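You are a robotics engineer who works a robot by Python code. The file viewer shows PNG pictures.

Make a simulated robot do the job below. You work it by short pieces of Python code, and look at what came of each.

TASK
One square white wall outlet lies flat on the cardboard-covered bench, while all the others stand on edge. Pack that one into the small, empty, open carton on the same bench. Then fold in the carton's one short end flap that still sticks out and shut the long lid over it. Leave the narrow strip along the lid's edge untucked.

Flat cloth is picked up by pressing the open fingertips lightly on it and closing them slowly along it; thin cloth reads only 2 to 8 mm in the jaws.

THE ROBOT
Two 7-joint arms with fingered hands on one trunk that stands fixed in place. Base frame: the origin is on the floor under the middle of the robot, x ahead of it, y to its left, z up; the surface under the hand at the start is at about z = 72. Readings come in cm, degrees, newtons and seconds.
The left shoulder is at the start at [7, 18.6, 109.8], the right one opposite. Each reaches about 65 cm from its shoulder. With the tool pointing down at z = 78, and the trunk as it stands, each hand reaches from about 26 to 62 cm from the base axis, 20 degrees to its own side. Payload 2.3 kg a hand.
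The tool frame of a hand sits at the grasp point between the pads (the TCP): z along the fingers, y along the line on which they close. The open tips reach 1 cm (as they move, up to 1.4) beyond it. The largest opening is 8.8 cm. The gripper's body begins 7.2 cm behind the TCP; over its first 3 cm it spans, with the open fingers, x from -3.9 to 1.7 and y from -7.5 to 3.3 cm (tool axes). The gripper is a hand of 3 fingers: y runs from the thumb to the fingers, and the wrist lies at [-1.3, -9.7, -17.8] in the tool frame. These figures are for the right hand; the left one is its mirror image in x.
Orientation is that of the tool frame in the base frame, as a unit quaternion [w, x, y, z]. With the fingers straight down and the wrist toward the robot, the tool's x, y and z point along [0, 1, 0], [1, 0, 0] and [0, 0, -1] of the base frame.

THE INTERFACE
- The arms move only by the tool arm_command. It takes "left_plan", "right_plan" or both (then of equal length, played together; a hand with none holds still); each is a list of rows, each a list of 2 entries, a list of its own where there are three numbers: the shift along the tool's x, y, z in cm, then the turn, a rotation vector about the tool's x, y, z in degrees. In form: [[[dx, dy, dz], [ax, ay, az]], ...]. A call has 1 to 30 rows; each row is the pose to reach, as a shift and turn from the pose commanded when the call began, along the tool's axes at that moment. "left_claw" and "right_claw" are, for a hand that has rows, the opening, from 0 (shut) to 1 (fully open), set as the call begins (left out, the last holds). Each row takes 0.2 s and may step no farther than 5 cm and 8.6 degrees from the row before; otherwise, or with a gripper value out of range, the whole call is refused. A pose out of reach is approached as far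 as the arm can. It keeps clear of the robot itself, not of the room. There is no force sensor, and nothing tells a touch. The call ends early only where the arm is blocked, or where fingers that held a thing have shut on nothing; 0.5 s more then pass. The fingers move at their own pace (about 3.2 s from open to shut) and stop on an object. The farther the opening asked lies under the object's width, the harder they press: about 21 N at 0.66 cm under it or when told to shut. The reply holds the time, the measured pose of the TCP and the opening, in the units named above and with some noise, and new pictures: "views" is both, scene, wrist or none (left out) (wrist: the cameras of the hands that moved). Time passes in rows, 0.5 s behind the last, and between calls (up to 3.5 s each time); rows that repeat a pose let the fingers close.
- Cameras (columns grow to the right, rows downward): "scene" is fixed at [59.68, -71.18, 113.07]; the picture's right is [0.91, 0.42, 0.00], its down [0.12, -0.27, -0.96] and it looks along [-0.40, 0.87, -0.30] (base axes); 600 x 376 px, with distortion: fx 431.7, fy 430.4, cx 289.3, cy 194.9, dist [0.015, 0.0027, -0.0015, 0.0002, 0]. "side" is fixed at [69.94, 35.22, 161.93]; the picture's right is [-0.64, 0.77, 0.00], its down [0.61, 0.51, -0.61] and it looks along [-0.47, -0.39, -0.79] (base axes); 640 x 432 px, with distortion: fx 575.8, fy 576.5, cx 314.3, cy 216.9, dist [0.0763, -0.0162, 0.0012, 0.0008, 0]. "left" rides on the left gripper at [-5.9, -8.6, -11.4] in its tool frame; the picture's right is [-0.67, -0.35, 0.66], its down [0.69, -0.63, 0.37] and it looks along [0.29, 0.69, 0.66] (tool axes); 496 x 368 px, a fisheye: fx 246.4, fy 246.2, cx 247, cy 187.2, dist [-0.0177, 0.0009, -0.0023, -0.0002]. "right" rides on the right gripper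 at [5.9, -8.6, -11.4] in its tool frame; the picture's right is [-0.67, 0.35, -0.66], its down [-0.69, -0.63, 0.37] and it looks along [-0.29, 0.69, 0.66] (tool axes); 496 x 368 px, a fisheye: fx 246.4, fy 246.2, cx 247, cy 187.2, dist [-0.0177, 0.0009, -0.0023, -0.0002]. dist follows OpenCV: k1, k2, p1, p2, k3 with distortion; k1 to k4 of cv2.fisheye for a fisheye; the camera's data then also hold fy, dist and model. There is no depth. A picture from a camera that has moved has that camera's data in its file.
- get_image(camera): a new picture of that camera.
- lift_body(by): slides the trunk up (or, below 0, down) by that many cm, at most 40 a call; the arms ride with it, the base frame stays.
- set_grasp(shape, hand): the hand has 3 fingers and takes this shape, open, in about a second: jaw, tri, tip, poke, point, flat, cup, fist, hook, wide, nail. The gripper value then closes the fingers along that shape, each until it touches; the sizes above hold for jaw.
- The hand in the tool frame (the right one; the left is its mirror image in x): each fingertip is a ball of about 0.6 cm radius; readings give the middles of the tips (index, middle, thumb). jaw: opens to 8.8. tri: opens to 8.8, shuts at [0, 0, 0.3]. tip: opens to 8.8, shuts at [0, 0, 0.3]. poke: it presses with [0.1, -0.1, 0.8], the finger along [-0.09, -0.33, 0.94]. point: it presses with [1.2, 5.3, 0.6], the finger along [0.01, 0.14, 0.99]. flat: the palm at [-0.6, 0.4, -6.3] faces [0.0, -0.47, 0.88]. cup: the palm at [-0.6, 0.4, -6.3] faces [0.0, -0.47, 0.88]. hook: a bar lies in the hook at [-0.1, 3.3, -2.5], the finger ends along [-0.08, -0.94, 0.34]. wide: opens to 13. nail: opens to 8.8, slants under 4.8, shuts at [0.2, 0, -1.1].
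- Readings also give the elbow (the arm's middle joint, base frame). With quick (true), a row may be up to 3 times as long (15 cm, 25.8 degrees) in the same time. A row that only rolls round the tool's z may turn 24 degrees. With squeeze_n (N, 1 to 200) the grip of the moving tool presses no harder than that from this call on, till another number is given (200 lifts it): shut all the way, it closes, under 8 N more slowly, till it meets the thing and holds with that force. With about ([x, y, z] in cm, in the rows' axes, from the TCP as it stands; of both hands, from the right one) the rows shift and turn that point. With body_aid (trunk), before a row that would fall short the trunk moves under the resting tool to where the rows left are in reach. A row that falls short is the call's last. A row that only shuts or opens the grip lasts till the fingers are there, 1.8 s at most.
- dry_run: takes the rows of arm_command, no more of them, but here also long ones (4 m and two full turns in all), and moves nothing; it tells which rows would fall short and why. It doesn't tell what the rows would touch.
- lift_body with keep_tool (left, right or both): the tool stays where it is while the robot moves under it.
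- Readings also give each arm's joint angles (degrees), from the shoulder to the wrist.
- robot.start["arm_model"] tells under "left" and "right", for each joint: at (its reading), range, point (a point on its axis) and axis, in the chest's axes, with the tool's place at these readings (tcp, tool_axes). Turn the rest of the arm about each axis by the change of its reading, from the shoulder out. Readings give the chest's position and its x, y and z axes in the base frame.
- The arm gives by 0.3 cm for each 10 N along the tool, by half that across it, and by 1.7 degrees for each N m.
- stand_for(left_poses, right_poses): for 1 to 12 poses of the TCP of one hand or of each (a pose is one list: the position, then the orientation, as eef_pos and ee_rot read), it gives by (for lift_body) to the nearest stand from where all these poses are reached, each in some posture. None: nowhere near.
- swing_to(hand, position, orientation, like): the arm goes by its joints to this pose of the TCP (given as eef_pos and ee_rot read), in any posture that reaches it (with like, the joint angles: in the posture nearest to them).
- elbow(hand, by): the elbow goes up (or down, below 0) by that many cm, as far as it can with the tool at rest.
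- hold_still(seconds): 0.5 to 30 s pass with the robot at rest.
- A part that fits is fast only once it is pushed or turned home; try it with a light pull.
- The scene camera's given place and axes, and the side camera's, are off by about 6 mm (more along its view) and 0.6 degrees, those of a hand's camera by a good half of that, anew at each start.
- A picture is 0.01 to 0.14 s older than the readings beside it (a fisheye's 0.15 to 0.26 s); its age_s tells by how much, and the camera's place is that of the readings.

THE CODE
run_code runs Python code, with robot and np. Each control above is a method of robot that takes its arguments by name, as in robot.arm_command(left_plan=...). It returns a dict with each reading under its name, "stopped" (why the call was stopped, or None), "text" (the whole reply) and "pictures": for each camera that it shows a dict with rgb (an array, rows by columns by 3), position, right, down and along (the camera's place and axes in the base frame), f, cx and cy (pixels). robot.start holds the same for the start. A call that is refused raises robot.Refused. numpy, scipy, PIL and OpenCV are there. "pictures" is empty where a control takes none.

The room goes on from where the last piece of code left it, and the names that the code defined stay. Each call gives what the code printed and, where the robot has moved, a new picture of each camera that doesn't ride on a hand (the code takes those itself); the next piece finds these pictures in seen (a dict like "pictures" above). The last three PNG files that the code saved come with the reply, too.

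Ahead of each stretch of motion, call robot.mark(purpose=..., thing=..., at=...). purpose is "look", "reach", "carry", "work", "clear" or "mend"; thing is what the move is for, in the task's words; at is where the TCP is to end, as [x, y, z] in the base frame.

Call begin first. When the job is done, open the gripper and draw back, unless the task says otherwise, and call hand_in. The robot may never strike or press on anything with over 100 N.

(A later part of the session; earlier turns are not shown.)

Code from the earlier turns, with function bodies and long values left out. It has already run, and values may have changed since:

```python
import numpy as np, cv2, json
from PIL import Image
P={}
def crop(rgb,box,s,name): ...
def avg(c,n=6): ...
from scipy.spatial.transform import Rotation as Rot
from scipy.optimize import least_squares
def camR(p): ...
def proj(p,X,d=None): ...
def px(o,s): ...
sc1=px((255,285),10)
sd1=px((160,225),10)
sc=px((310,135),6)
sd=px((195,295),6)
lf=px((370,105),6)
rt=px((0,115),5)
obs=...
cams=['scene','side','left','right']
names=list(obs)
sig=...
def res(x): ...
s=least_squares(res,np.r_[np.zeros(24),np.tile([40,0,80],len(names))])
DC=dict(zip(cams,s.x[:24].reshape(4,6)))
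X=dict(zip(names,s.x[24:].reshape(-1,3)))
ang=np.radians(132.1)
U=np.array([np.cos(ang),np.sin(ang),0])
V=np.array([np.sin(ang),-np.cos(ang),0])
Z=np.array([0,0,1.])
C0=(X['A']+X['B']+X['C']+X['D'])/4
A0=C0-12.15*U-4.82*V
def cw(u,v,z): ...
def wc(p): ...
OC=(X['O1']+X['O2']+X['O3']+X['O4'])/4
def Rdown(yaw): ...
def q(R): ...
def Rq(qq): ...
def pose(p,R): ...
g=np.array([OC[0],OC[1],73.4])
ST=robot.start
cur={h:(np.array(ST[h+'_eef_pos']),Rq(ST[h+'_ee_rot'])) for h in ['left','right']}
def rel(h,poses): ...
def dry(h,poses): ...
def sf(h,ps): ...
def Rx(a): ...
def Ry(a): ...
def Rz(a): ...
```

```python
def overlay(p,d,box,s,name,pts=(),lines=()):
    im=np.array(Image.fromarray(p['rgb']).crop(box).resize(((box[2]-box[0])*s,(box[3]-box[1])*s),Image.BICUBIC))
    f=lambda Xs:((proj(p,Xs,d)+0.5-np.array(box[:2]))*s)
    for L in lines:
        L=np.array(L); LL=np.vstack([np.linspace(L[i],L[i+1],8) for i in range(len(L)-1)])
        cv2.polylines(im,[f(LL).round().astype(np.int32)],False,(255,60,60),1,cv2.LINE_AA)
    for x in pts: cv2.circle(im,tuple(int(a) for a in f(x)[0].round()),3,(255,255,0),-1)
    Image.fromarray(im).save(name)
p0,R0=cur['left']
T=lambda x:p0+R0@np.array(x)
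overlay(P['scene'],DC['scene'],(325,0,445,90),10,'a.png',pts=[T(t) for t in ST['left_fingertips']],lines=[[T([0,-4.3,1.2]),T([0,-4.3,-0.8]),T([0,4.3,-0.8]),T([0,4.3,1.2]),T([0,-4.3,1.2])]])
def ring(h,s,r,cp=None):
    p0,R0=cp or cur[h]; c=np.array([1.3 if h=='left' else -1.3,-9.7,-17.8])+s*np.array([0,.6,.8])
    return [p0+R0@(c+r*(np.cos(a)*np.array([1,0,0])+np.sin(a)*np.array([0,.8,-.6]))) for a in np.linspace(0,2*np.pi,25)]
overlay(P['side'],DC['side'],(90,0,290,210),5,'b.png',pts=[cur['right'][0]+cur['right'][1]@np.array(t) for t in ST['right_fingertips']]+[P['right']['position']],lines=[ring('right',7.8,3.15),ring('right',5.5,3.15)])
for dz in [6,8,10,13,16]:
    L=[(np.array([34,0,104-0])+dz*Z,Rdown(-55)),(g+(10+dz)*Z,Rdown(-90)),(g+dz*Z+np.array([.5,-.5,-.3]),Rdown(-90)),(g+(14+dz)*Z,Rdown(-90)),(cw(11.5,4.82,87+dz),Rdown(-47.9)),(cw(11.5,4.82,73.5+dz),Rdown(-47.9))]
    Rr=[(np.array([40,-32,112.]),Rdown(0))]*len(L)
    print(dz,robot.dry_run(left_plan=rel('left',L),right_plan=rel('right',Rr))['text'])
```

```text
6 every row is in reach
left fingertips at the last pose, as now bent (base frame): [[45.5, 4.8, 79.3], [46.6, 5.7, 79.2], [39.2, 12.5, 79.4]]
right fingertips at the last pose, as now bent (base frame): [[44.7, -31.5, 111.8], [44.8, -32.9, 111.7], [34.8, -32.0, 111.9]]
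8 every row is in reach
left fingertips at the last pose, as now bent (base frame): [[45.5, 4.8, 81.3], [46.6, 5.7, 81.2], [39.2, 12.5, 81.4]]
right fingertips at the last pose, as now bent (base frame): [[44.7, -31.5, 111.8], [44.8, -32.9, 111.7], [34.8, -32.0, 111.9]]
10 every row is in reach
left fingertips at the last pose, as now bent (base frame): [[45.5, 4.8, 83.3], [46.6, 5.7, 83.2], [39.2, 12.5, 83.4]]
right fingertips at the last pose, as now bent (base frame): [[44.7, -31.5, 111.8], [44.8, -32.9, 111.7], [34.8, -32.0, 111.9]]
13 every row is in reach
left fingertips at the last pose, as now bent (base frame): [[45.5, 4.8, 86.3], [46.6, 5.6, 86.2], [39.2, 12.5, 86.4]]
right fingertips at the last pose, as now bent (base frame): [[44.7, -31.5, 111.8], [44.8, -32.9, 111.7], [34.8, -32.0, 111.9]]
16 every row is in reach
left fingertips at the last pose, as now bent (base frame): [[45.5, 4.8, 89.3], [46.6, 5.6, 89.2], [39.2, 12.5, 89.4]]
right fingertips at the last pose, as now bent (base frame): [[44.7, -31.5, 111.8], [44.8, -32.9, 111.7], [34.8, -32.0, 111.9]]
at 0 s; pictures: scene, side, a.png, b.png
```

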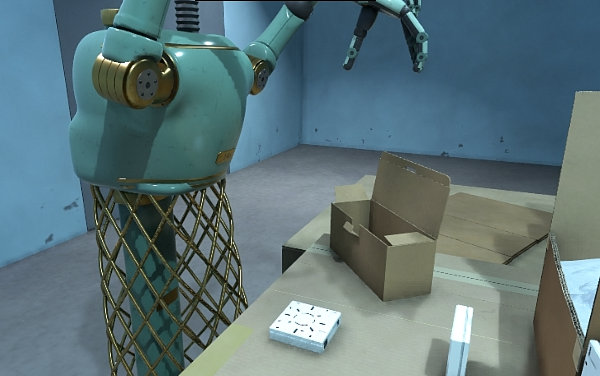

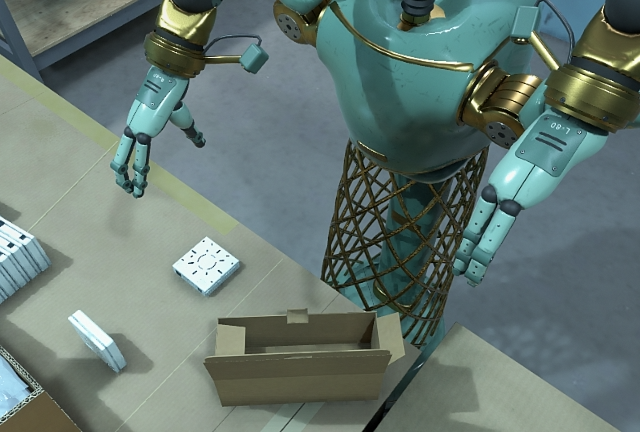

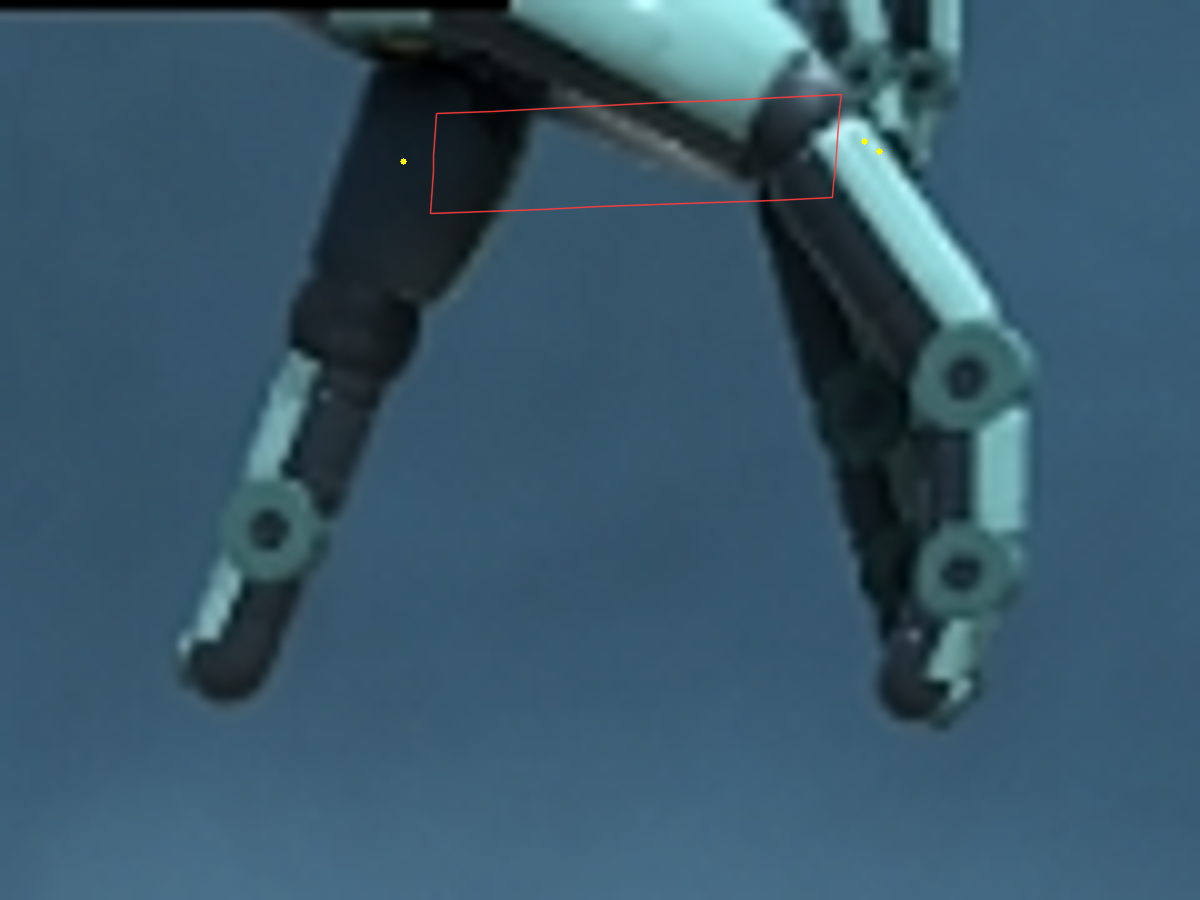

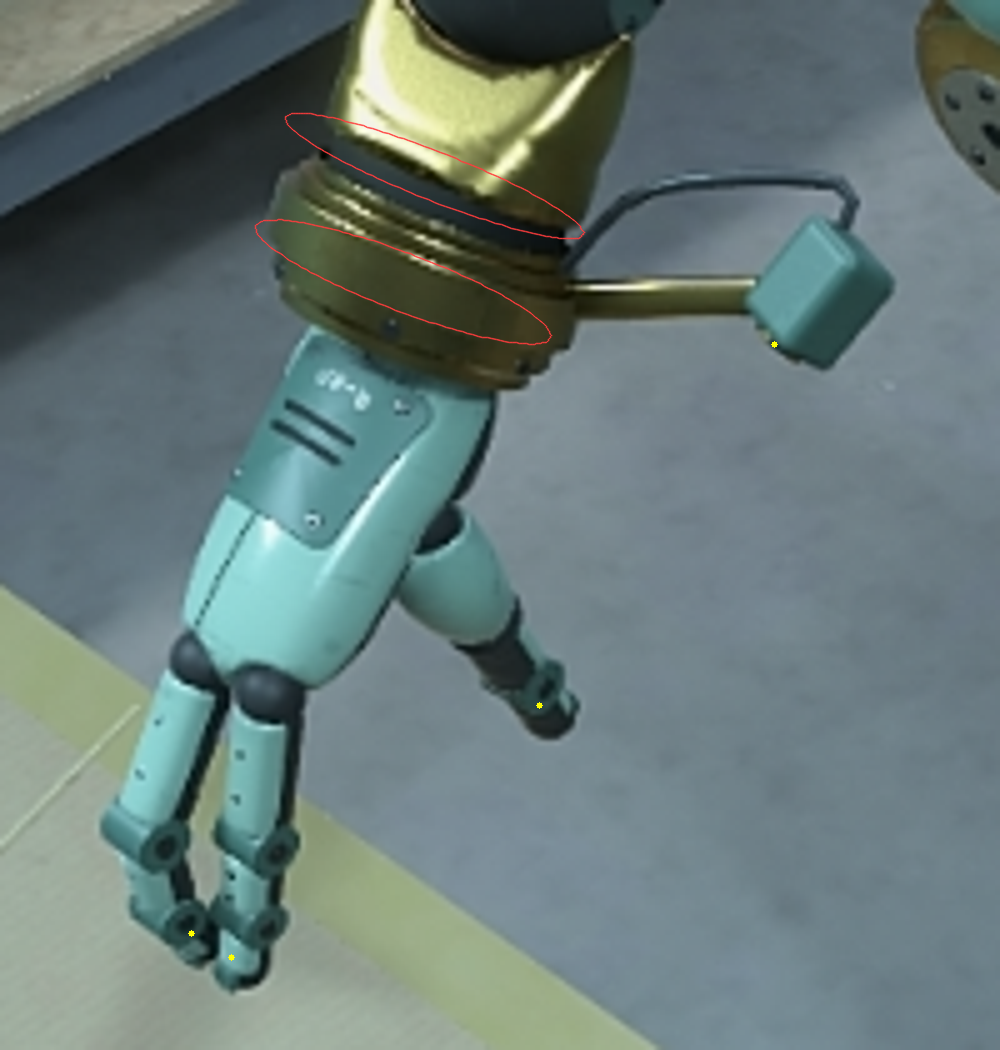

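```python
from scipy.interpolate import PchipInterpolator, CubicSpline
def path(h,wps,n=None,vmax=4.0,wmax=7.5,ease=True):
    p0,R0=cur[h]; ps=np.array([p0]+[w[0] for w in wps]); Rs=[R0]+[w[1] for w in wps]
    rv=np.array([np.degrees(Rot.from_matrix(R0.T@R).as_rotvec()) for R in Rs])
    d=np.maximum(np.maximum(np.linalg.norm(np.diff(ps,axis=0),axis=1)/vmax,np.linalg.norm(np.diff(rv,axis=0),axis=1)/wmax),1e-3)
    t=np.r_[0,np.cumsum(d)]; f=PchipInterpolator(t,np.c_[ps,rv])
    def gen(n):
        w=np.ones(n)
        if ease and n>=4:
            w[0]=w[-1]=.4
            if n>=6: w[1]=w[-2]=.75
        s=np.cumsum(w)/w.sum()*t[-1]
        return [(y[:3],R0@Rot.from_rotvec(np.radians(y[3:])).as_matrix()) for y in f(s)]
    if n: return gen(n)
    n=max(1,int(np.ceil(t[-1])))
    while True:
        o=gen(n); a=[(p0,R0)]+o
        if all(np.linalg.norm(a[i+1][0]-a[i][0])<=min(vmax*1.15,4.9) and np.degrees(Rot.from_matrix(a[i][1].T@a[i+1][1]).magnitude())<=min(wmax*1.12,8.5) for i in range(n)): return o
        n+=1
def show(r,hs=('left','right')):
    print('t',r['clock'],'stopped',r['stopped'])
    for h in hs:
        p=np.array(r[h+'_eef_pos']); R=Rq(r[h+'_ee_rot'])
        print(h,p,'carton',wc(p),'err',p-cur[h][0],np.degrees(Rot.from_matrix(cur[h][1].T@R).as_rotvec()),'w',r[h+'_gripper_width'],r[h+'_fingertips'],'elbow',r[h+'_elbow'],r[h+'_joint angles'])
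def go(left=None,right=None,**kw):
    global last
    a={}
    if left: a['left_plan']=rel('left',left)
    if right: a['right_plan']=rel('right',right)
    r=robot.arm_command(**a,**kw); last=r
    if left: cur['left']=left[-1]
    if right: cur['right']=right[-1]
    show(r,[h for h,x in (('left',left),('right',right)) if x])
    if r['stopped']: print(r['text'])
    return r
def sync(r,hs=('left','right')):
    for h in hs: cur[h]=(np.array(r[h+'_eef_pos']),Rq(r[h+'_ee_rot']))
fl=lambda p:[round(float(a),1) for a in p]
pre=np.array([OC[0],OC[1],80.5])
robot.mark(purpose='reach',thing='the flat white wall outlet',at=fl(pre))
r=robot.lift_body(by=-10); sync(r); show(r)
r=robot.set_grasp(shape='wide',hand='left'); show(r,['left'])
L=path('left',[(np.array([36,8,104.]),Rdown(-42)),(np.array([37.2,-11,92.]),Rdown(-80)),(pre,Rdown(-90))])
Rr=path('right',[(np.array([37,-37,102.]),Rdown(0))],n=10); Rr=Rr+[Rr[-1]]*(len(L)-10)
t=robot.dry_run(left_plan=rel('left',L),right_plan=rel('right',Rr))['text']; print(len(L),t)
if 'every row is in reach' in t:
    r=go(L,Rr,left_claw=0.85,views='wrist')
    G={c:avg(c,3) for c in ['left','scene','side']}
    crop(G['left']['rgb'],(0,0,496,368),3,'a.png')
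```

```text
t 1.8 stopped None
left [ 37.02  28.5  112.12] carton [ 29.89  13.86 112.12] err [0. 0. 0.] [0. 0. 0.] w 8.76 [[-0.51, 4.94, 0.18], [0.89, 5.03, 0.25], [0.03, -4.97, 0.13]] elbow [12.87, 34.69, 115.51] [164.4, 49.0, 59.9, 73.9, -67.4, -96.1, 19.8]
right [ 44.64  -8.02 102.23] carton [ -2.32  -4.97 102.23] err [0. 0. 0.] [0. 0. 0.] w 8.75 [[0.45, 4.95, 0.18], [-0.92, 5.0, 0.31], [-0.02, -5.0, 0.08]] elbow [13.59, -13.54, 121.36] [168.1, -11.5, 9.6, 85.4, 0.3, -44.7, 14.8]
t 2.7 stopped None
left [ 37.03  28.4  112.2 ] carton [ 29.81  13.8  112.2 ] err [ 0.01 -0.1   0.08] [ 0.08  0.08 -0.  ] w 11.95 [[-0.48, 6.91, -0.85], [0.86, 6.88, -1.02], [0.04, -7.01, -1.24]] elbow [12.68, 34.61, 115.07] [164.2, 48.9, 59.9, 73.7, -67.4, -96.0, 19.8]
15 every row is in reach
left fingertips at the last pose, as now bent (base frame): [[37.3, -23.9, 81.5], [38.7, -24.0, 81.6], [37.9, -10.0, 81.7]]
right fingertips at the last pose, as now bent (base frame): [[41.9, -36.5, 101.7], [42.0, -37.9, 101.6], [32.0, -37.0, 101.8]]
t 7.0 stopped None
left [ 37.88 -16.84  80.3 ] carton [ -4.33 -15.9   80.3 ] err [ 0.09  0.04 -0.2 ] [ 0.23 -0.11  0.11] w 11.07 [[-0.48, 6.11, -0.45], [0.91, 6.2, -0.3], [-0.01, -6.17, -0.55]] elbow [28.58, 11.54, 101.3] [96.0, -12.5, 75.3, 56.9, -57.6, -46.7, -31.5]
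right [ 36.96 -36.99 101.87] carton [-18.67 -30.09 101.87] err [-0.04  0.01 -0.13] [0.08 0.08 0.  ] w 8.75 [[0.45, 4.95, 0.18], [-0.92, 5.0, 0.31], [-0.02, -5.0, 0.08]] elbow [10.23, -40.37, 106.86] [165.9, 75.4, 52.4, 91.0, -81.1, -90.1, 12.4]
at 7 s; pictures: scene, side, a.png
```

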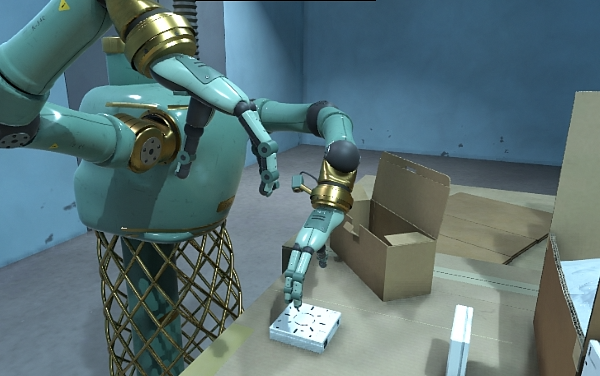

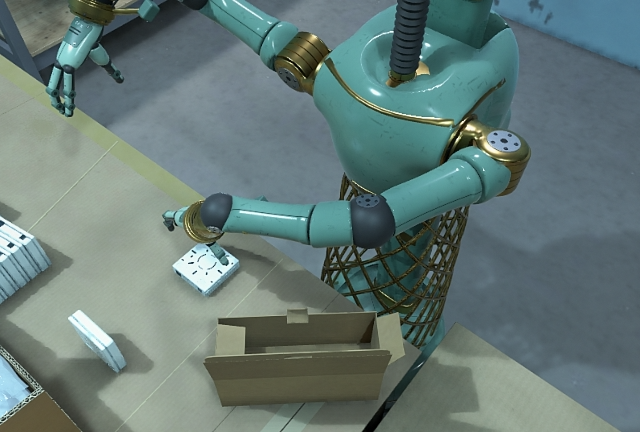

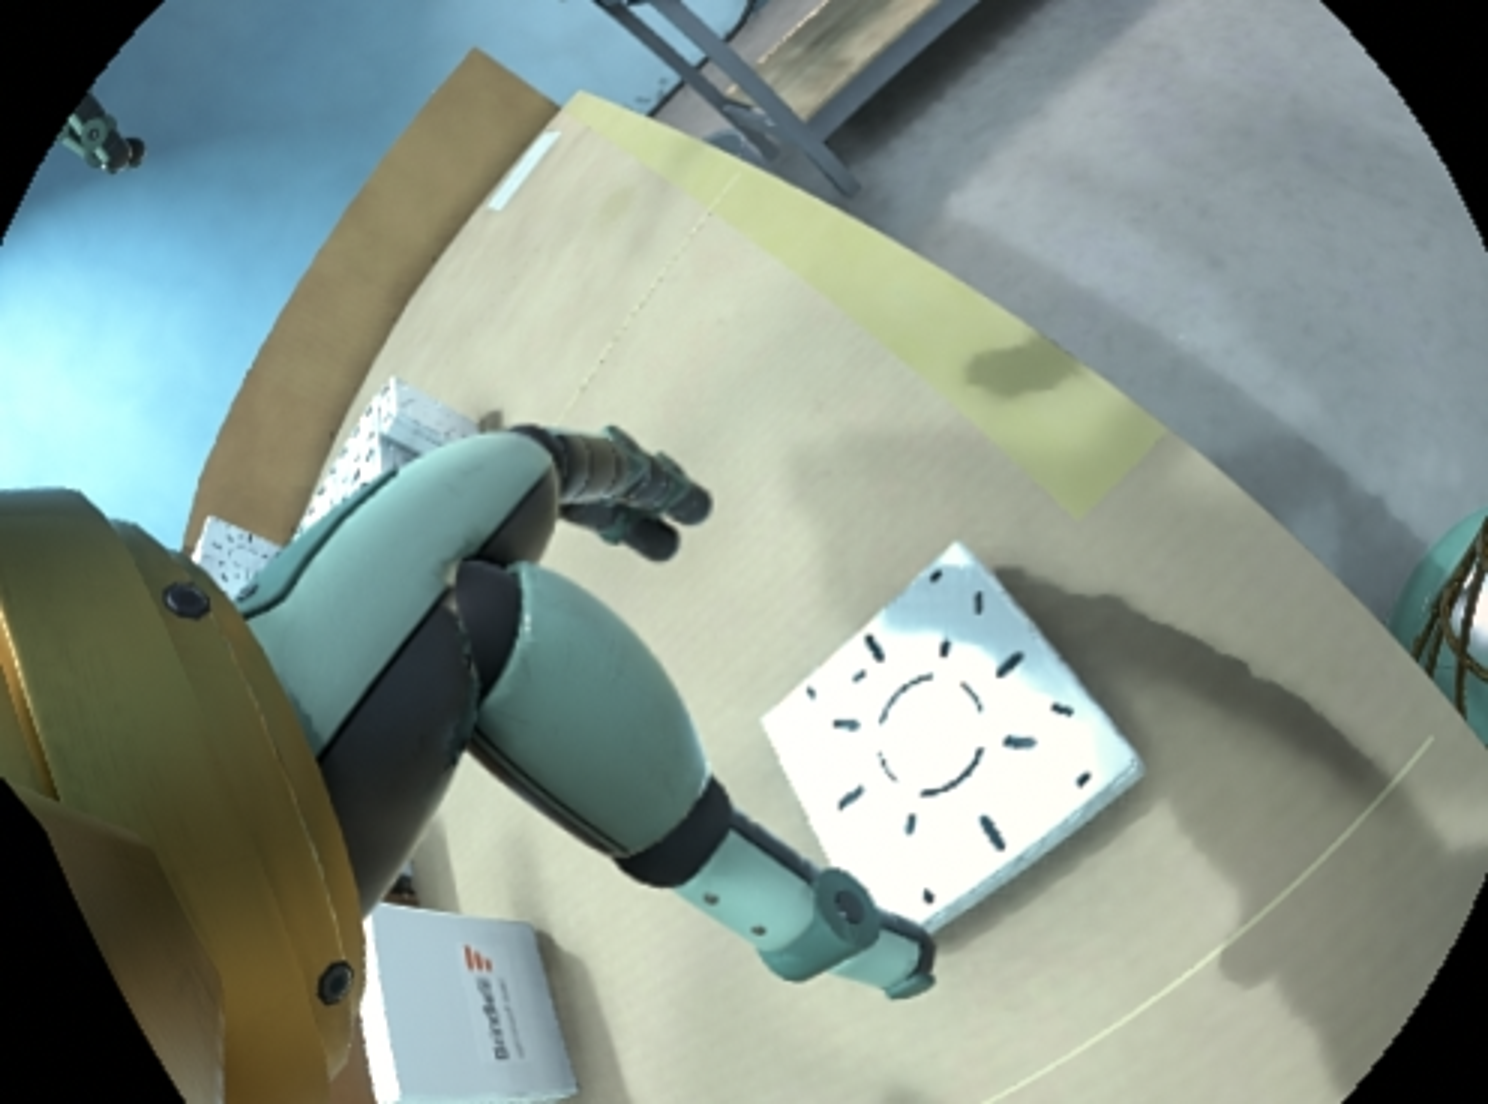

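```python
r1=last
def tips(r,h): return np.array(r[h+'_eef_pos'])+np.array(r[h+'_fingertips'])@Rq(r[h+'_ee_rot']).T
allt=list(tips(r1,'left'))+list(tips(r1,'right'))
sq=[X[k] for k in ['O1','O2','O3','O4','O1']]
overlay(G['scene'],DC['scene'],(165,150,355,325),7,'a.png',pts=allt)
overlay(G['side'],DC['side'],(40,55,250,285),5,'b.png',pts=allt)
overlay(G['left'],DC['left'],(200,150,400,340),6,'c.png',pts=allt,lines=[sq])
```

```text
at 7 s; pictures: a.png, b.png, c.png
```

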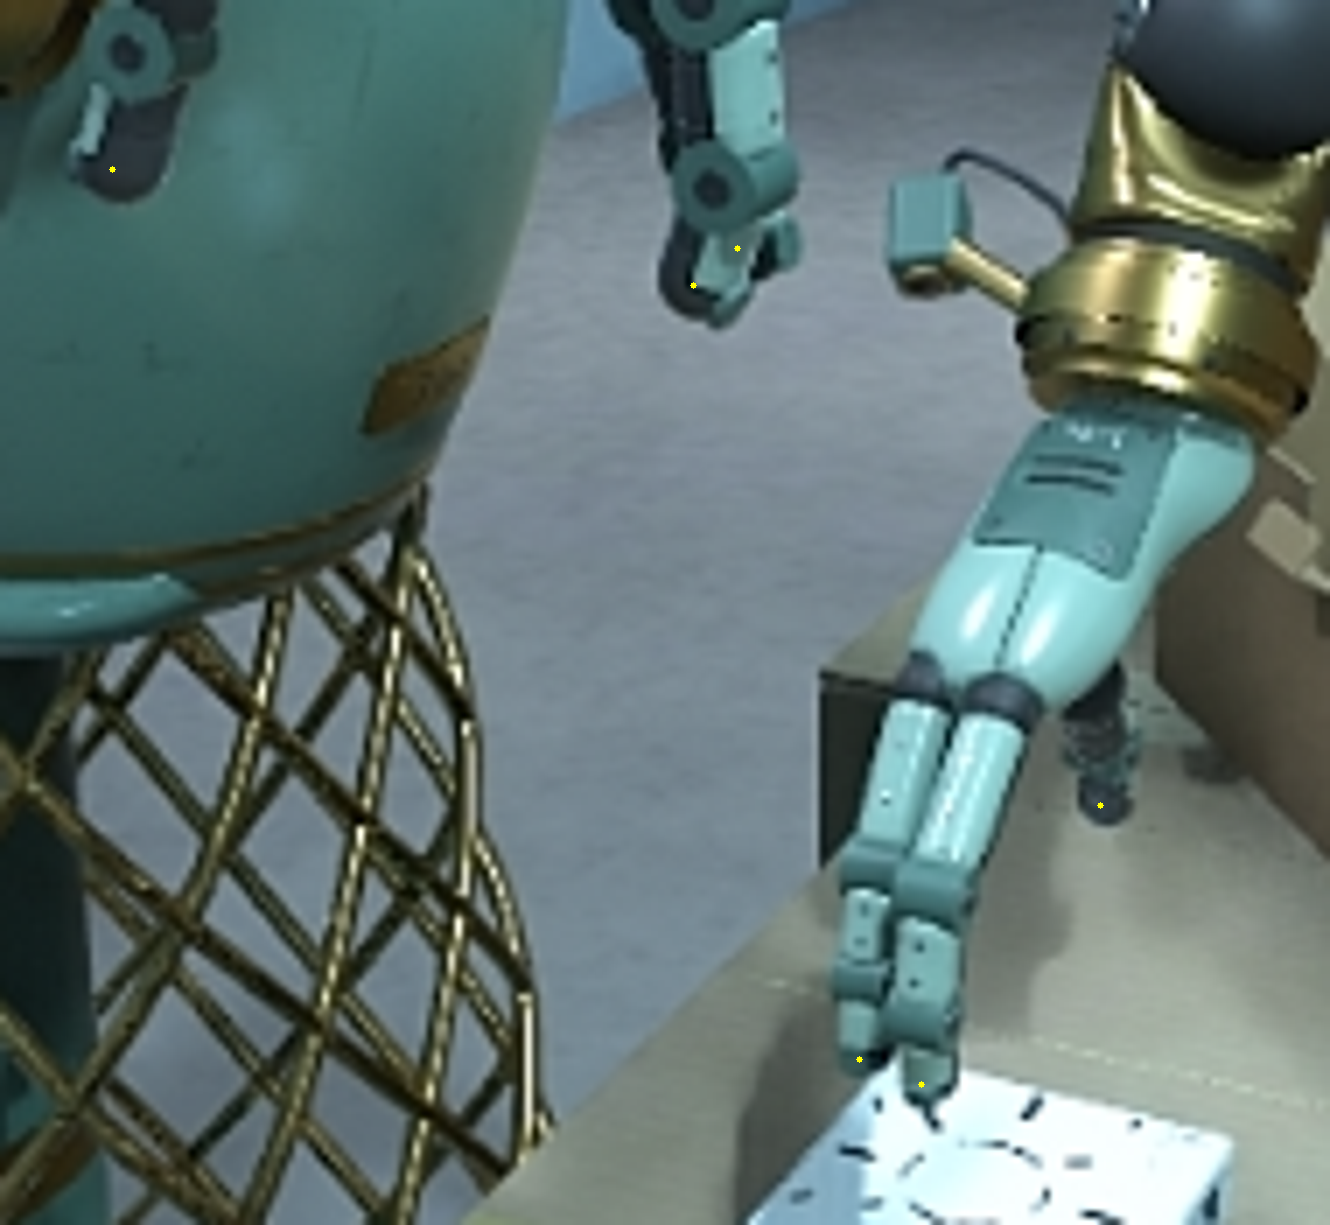

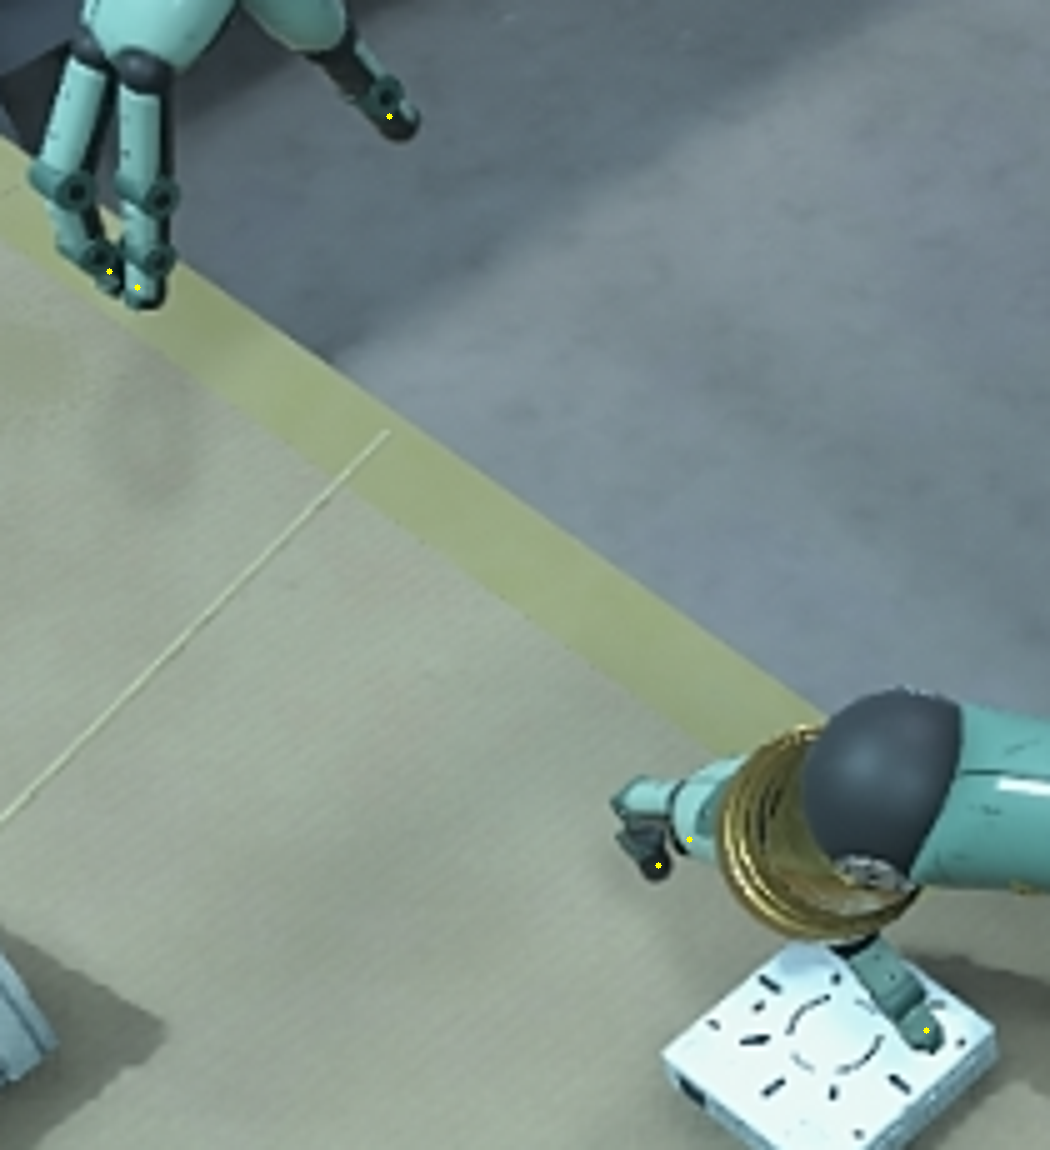

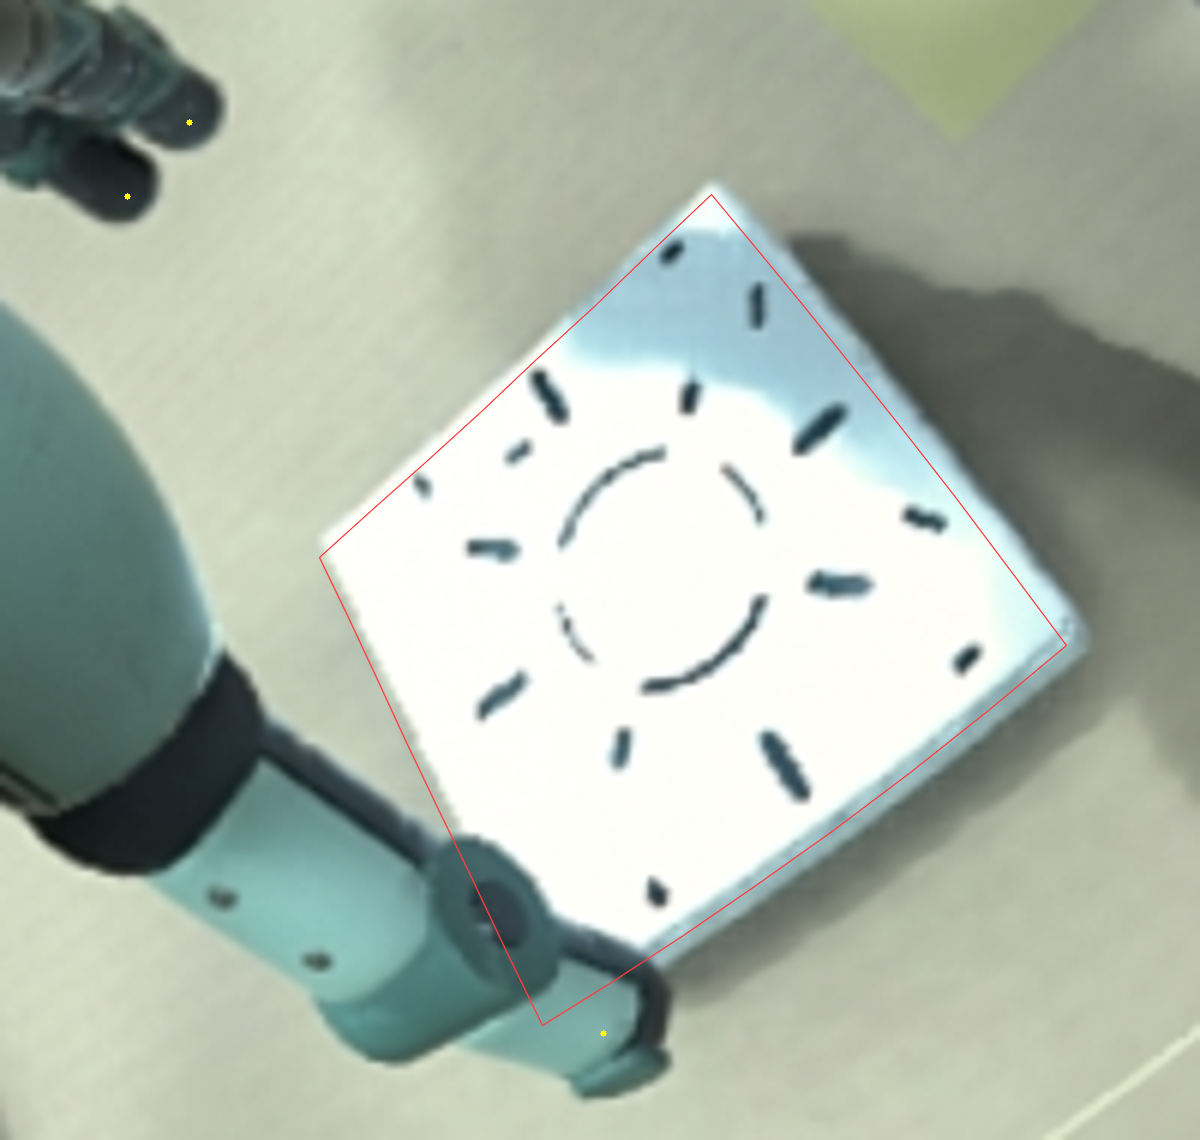

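```python
OB=[(c,P[c],n,uv,0.4) for n in names for c,uv in obs[n].items()]
gl=px((200,150),6); gs=px((165,150),7); gd=px((40,55),5)
OB+=[('left',G['left'],'O1',gl(712,181),.5),('left',G['left'],'O2',gl(319,540),.5),('left',G['left'],'O4',gl(1064,622),.6)]
tl,tr,tr0=tips(r1,'left'),tips(r1,'right'),tips(ST,'right')
KN=[('left',G['left'],tl[0],gl(185,109),.9),('left',G['left'],tl[1],gl(120,183),.9),
('scene',G['scene'],tl[2],gs(1105,800),.7),('scene',G['scene'],tr[2],gs(123,163),.9),('scene',G['scene'],tr[1],gs(700,277),1.),('scene',G['scene'],tl[1],gs(929,1077),.8),
('scene',P['scene'],tr0[2],px((325,0),10)(228,660),.8),
('side',G['side'],tl[1],gd(656,866),.7),('side',G['side'],tr[2],gd(400,121),.7),('side',P['side'],tr0[2],px((90,0),5)(551,714),.8)]
def BA():
    global DC,X
    def res(x):
        D=dict(zip(cams,x[:24].reshape(4,6))); Y=dict(zip(names,x[24:].reshape(-1,3))); r=[]
        for c in cams: r+=list(D[c]/sig[c])
        for c,p,n,uv,s in OB: r+=list((proj(p,Y[n],D[c])[0]-uv)/s)
        for c,p,x3,uv,s in KN: r+=list((proj(p,x3,D[c])[0]-uv)/s)
        return np.array(r)
    s=least_squares(res,np.r_[np.concatenate([DC[c] for c in cams]),np.concatenate([X[n] for n in names])])
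    DC=dict(zip(cams,s.x[:24].reshape(4,6))); X=dict(zip(names,s.x[24:].reshape(-1,3)))
    print(DC,np.sqrt(np.mean(s.fun[24:]**2)),s.fun[-2*len(KN):])
    for n in names: print(n,X[n],wc(X[n]))
BA()
OC=(X['O1']+X['O2']+X['O3']+X['O4'])/4; print(OC)
```

```text
{'scene': array([ 0.11,  0.34, -0.15, -0.08,  0.  , -0.08]), 'side': array([-0.07, -0.22, -0.13,  0.24,  0.24,  0.04]), 'left': array([-0.09, -0.03, -0.19,  0.04,  0.01, -0.39]), 'right': array([-0.07,  0.18,  0.03, -0.15, -0.18,  0.06])} 0.6614812449297063 [ 0.14  0.41  0.67  0.36  0.17 -0.    0.22 -0.11  0.19 -0.05 -0.26 -0.13 -1.01  0.47  0.95  0.18 -1.27 -0.55 -1.15 -0.92]
O1 [ 33.38 -21.27  74.04] [ -4.61 -22.21  74.04]
O2 [ 41.96 -21.31  73.99] [-10.39 -15.87  73.99]
O3 [ 42.02 -12.73  74.04] [ -4.06 -10.07  74.04]
O4 [ 33.42 -12.71  74.06] [  1.73 -16.43  74.06]
A [46.7  -3.05 82.65] [-0.01 -0.11 82.65]
B [53.86  3.43 82.67] [-0.    9.56 82.67]
C [30.3  14.99 82.86] [24.37 -0.18 82.86]
D [37.47 21.48 82.67] [24.37  9.49 82.67]
Ab [46.7  -3.21 72.12] [-0.13 -0.21 72.12]
Bb [53.83  3.33 72.05] [-0.06  9.46 72.05]
LR [54.99  4.53 92.1 ] [ 0.06 11.12 92.1 ]
LL [38.72 22.49 92.13] [24.29 11.09 92.13]
FLf [29.69 18.23 85.7 ] [27.18  1.54 85.7 ]
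FLb [34.63 22.75 85.71] [27.22  8.23 85.71]
FRf [45.09  1.24 82.7 ] [ 4.25  1.58 82.7 ]
FRb [50.17  5.78 82.64] [ 4.21  8.39 82.64]
[ 37.7  -17.    74.03]
at 7 s; pictures: none, as the robot has not moved
```

```python
d=(X['C']+X['D']-X['A']-X['B']); ang=np.arctan2(d[1],d[0]); print(np.degrees(ang))
U=np.array([np.cos(ang),np.sin(ang),0]); V=np.array([np.sin(ang),-np.cos(ang),0])
C0=(X['A']+X['B']+X['C']+X['D'])/4; C0[2]=0; A0=C0-12.19*U-4.83*V; YW=np.degrees(ang)-180
g=np.array([37.6,-17.04,73.45])
robot.mark(purpose='reach',thing='the flat white wall outlet',at=fl(g))
L=path('left',[(g,Rdown(-90.2))],vmax=2.0)
r=go(L)
if not r['stopped']:
    r=go([L[-1]]*2,left_claw=0.0,squeeze_n=12)
    H={c:avg(c,3) for c in ['left','scene']}
    sq=[X[k] for k in ['O1','O2','O3','O4','O1']]
    overlay(H['left'],DC['left'],(150,90,450,368),4,'a.png',pts=tips(r,'left'),lines=[sq])
    overlay(H['scene'],DC['scene'],(255,275,355,365),10,'b.png',pts=tips(r,'left'),lines=[sq])
```

```text
132.26135596613577
t 8.4 stopped None
left [ 37.68 -17.24  73.44] carton [ -4.43 -16.22  73.44] err [ 0.08 -0.2  -0.01] [ 0.11 -0.23 -0.09] w 11.07 [[-0.48, 6.11, -0.45], [0.91, 6.2, -0.3], [-0.01, -6.17, -0.55]] elbow [28.24, 10.56, 97.15] [85.8, -15.3, 69.9, 51.7, -59.1, -40.2, -36.7]
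t 10.9 stopped None
left [ 37.69 -17.01  73.66] carton [ -4.26 -16.06  73.66] err [0.09 0.03 0.21] [ 0.46 -0.23 -0.09] w 8.1 [[-0.51, 3.85, 0.37], [0.84, 3.89, 0.28], [-0.04, -5.37, -0.08]] elbow [28.48, 10.39, 97.49] [86.0, -15.5, 69.9, 51.3, -59.0, -40.7, -36.7]
at 11 s; pictures: scene, side, a.png, b.png
```

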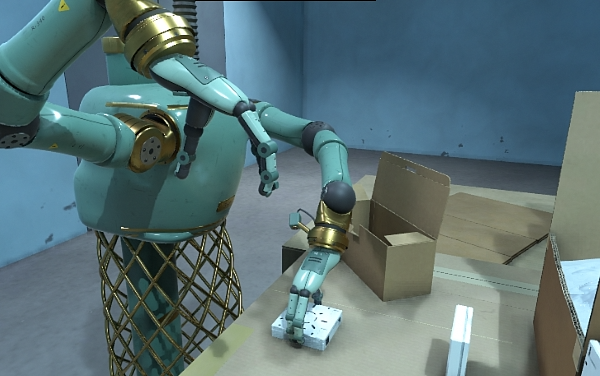

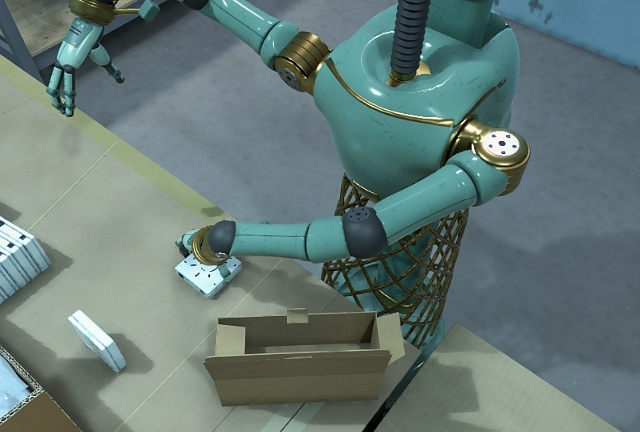

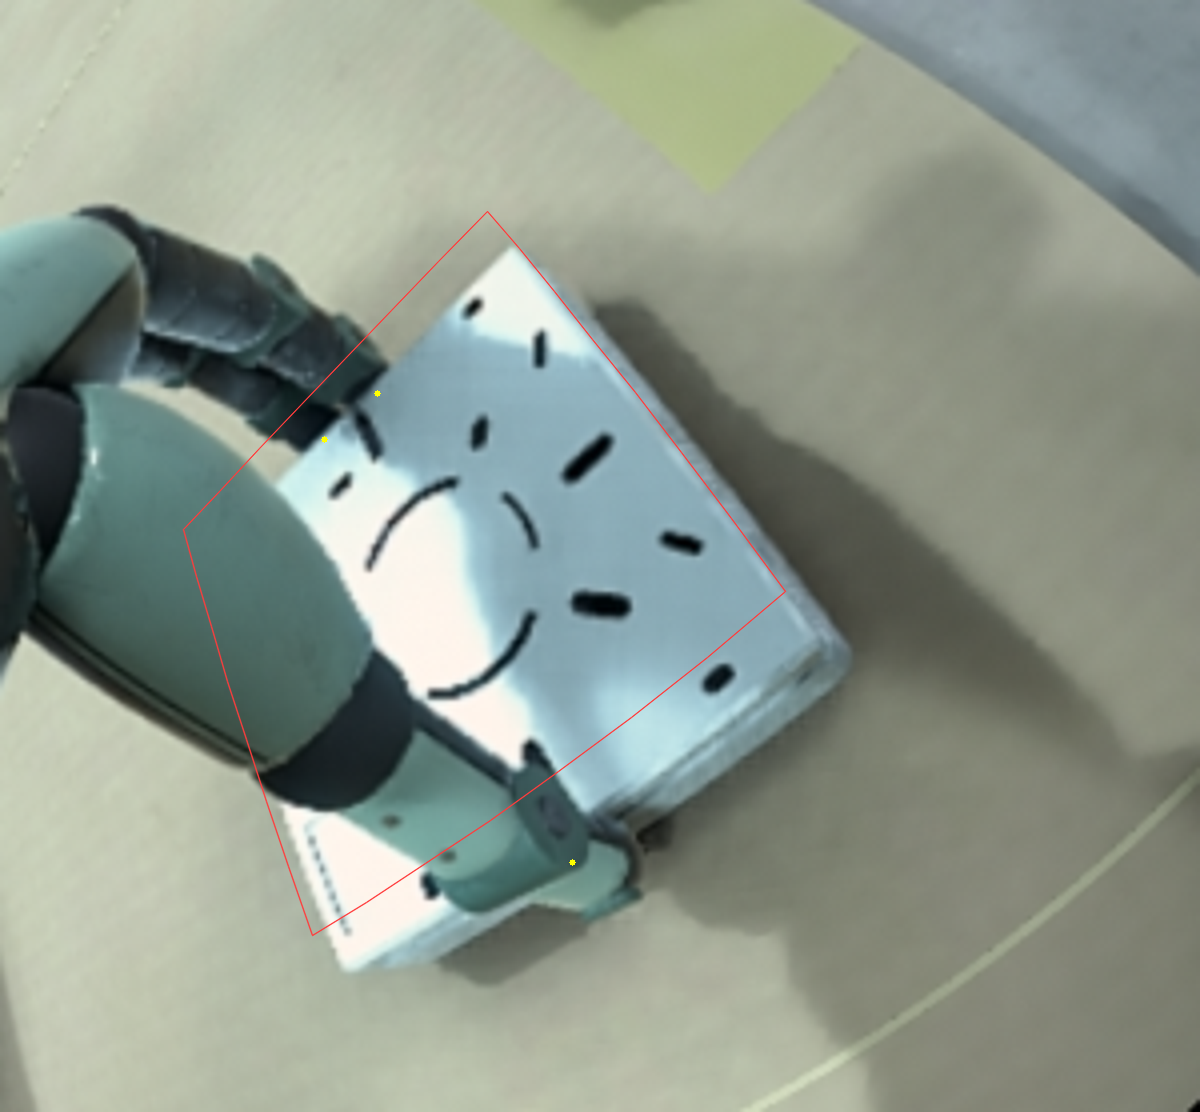

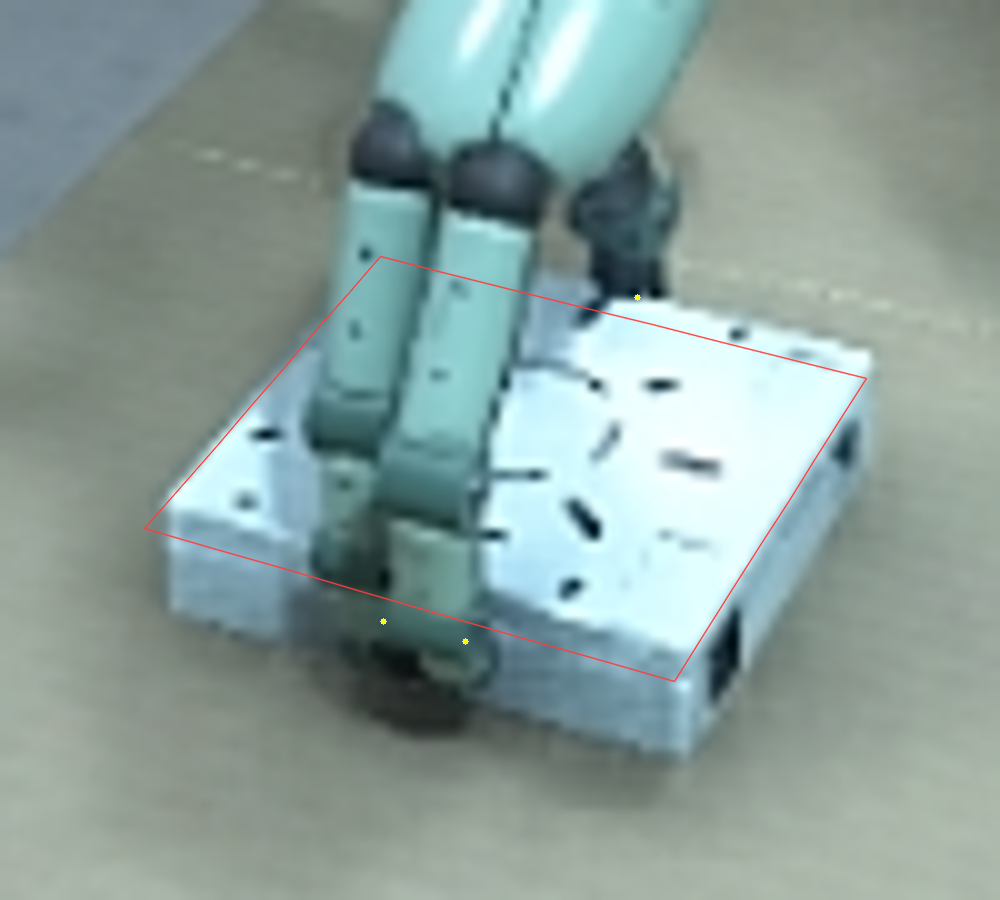

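```python
robot.mark(purpose='carry',thing='the white wall outlet, into the open carton',at=fl(cw(11.3,4.83,73.8)))
r=go(path('left',[(g+3.5*Z,Rdown(-90.2))],vmax=1.2))
H2={c:avg(c,3) for c in ['left','scene','side']}
crop(H2['left']['rgb'],(150,90,450,368),4,'a.png')
crop(H2['scene']['rgb'],(255,265,355,355),10,'b.png')
crop(H2['side']['rgb'],(160,215,260,305),10,'c.png')
```

```text
t 11.9 stopped None
left [ 37.72 -16.96  76.79] carton [ -4.25 -16.    76.79] err [ 0.12  0.08 -0.16] [ 0.34 -0.23 -0.09] w 7.95 [[-0.52, 3.78, 0.3], [0.84, 3.89, 0.28], [-0.06, -5.54, -0.14]] elbow [28.73, 11.41, 99.38] [91.2, -13.0, 73.7, 56.2, -60.4, -43.6, -32.2]
at 12 s; pictures: scene, side, a.png, b.png, c.png
```

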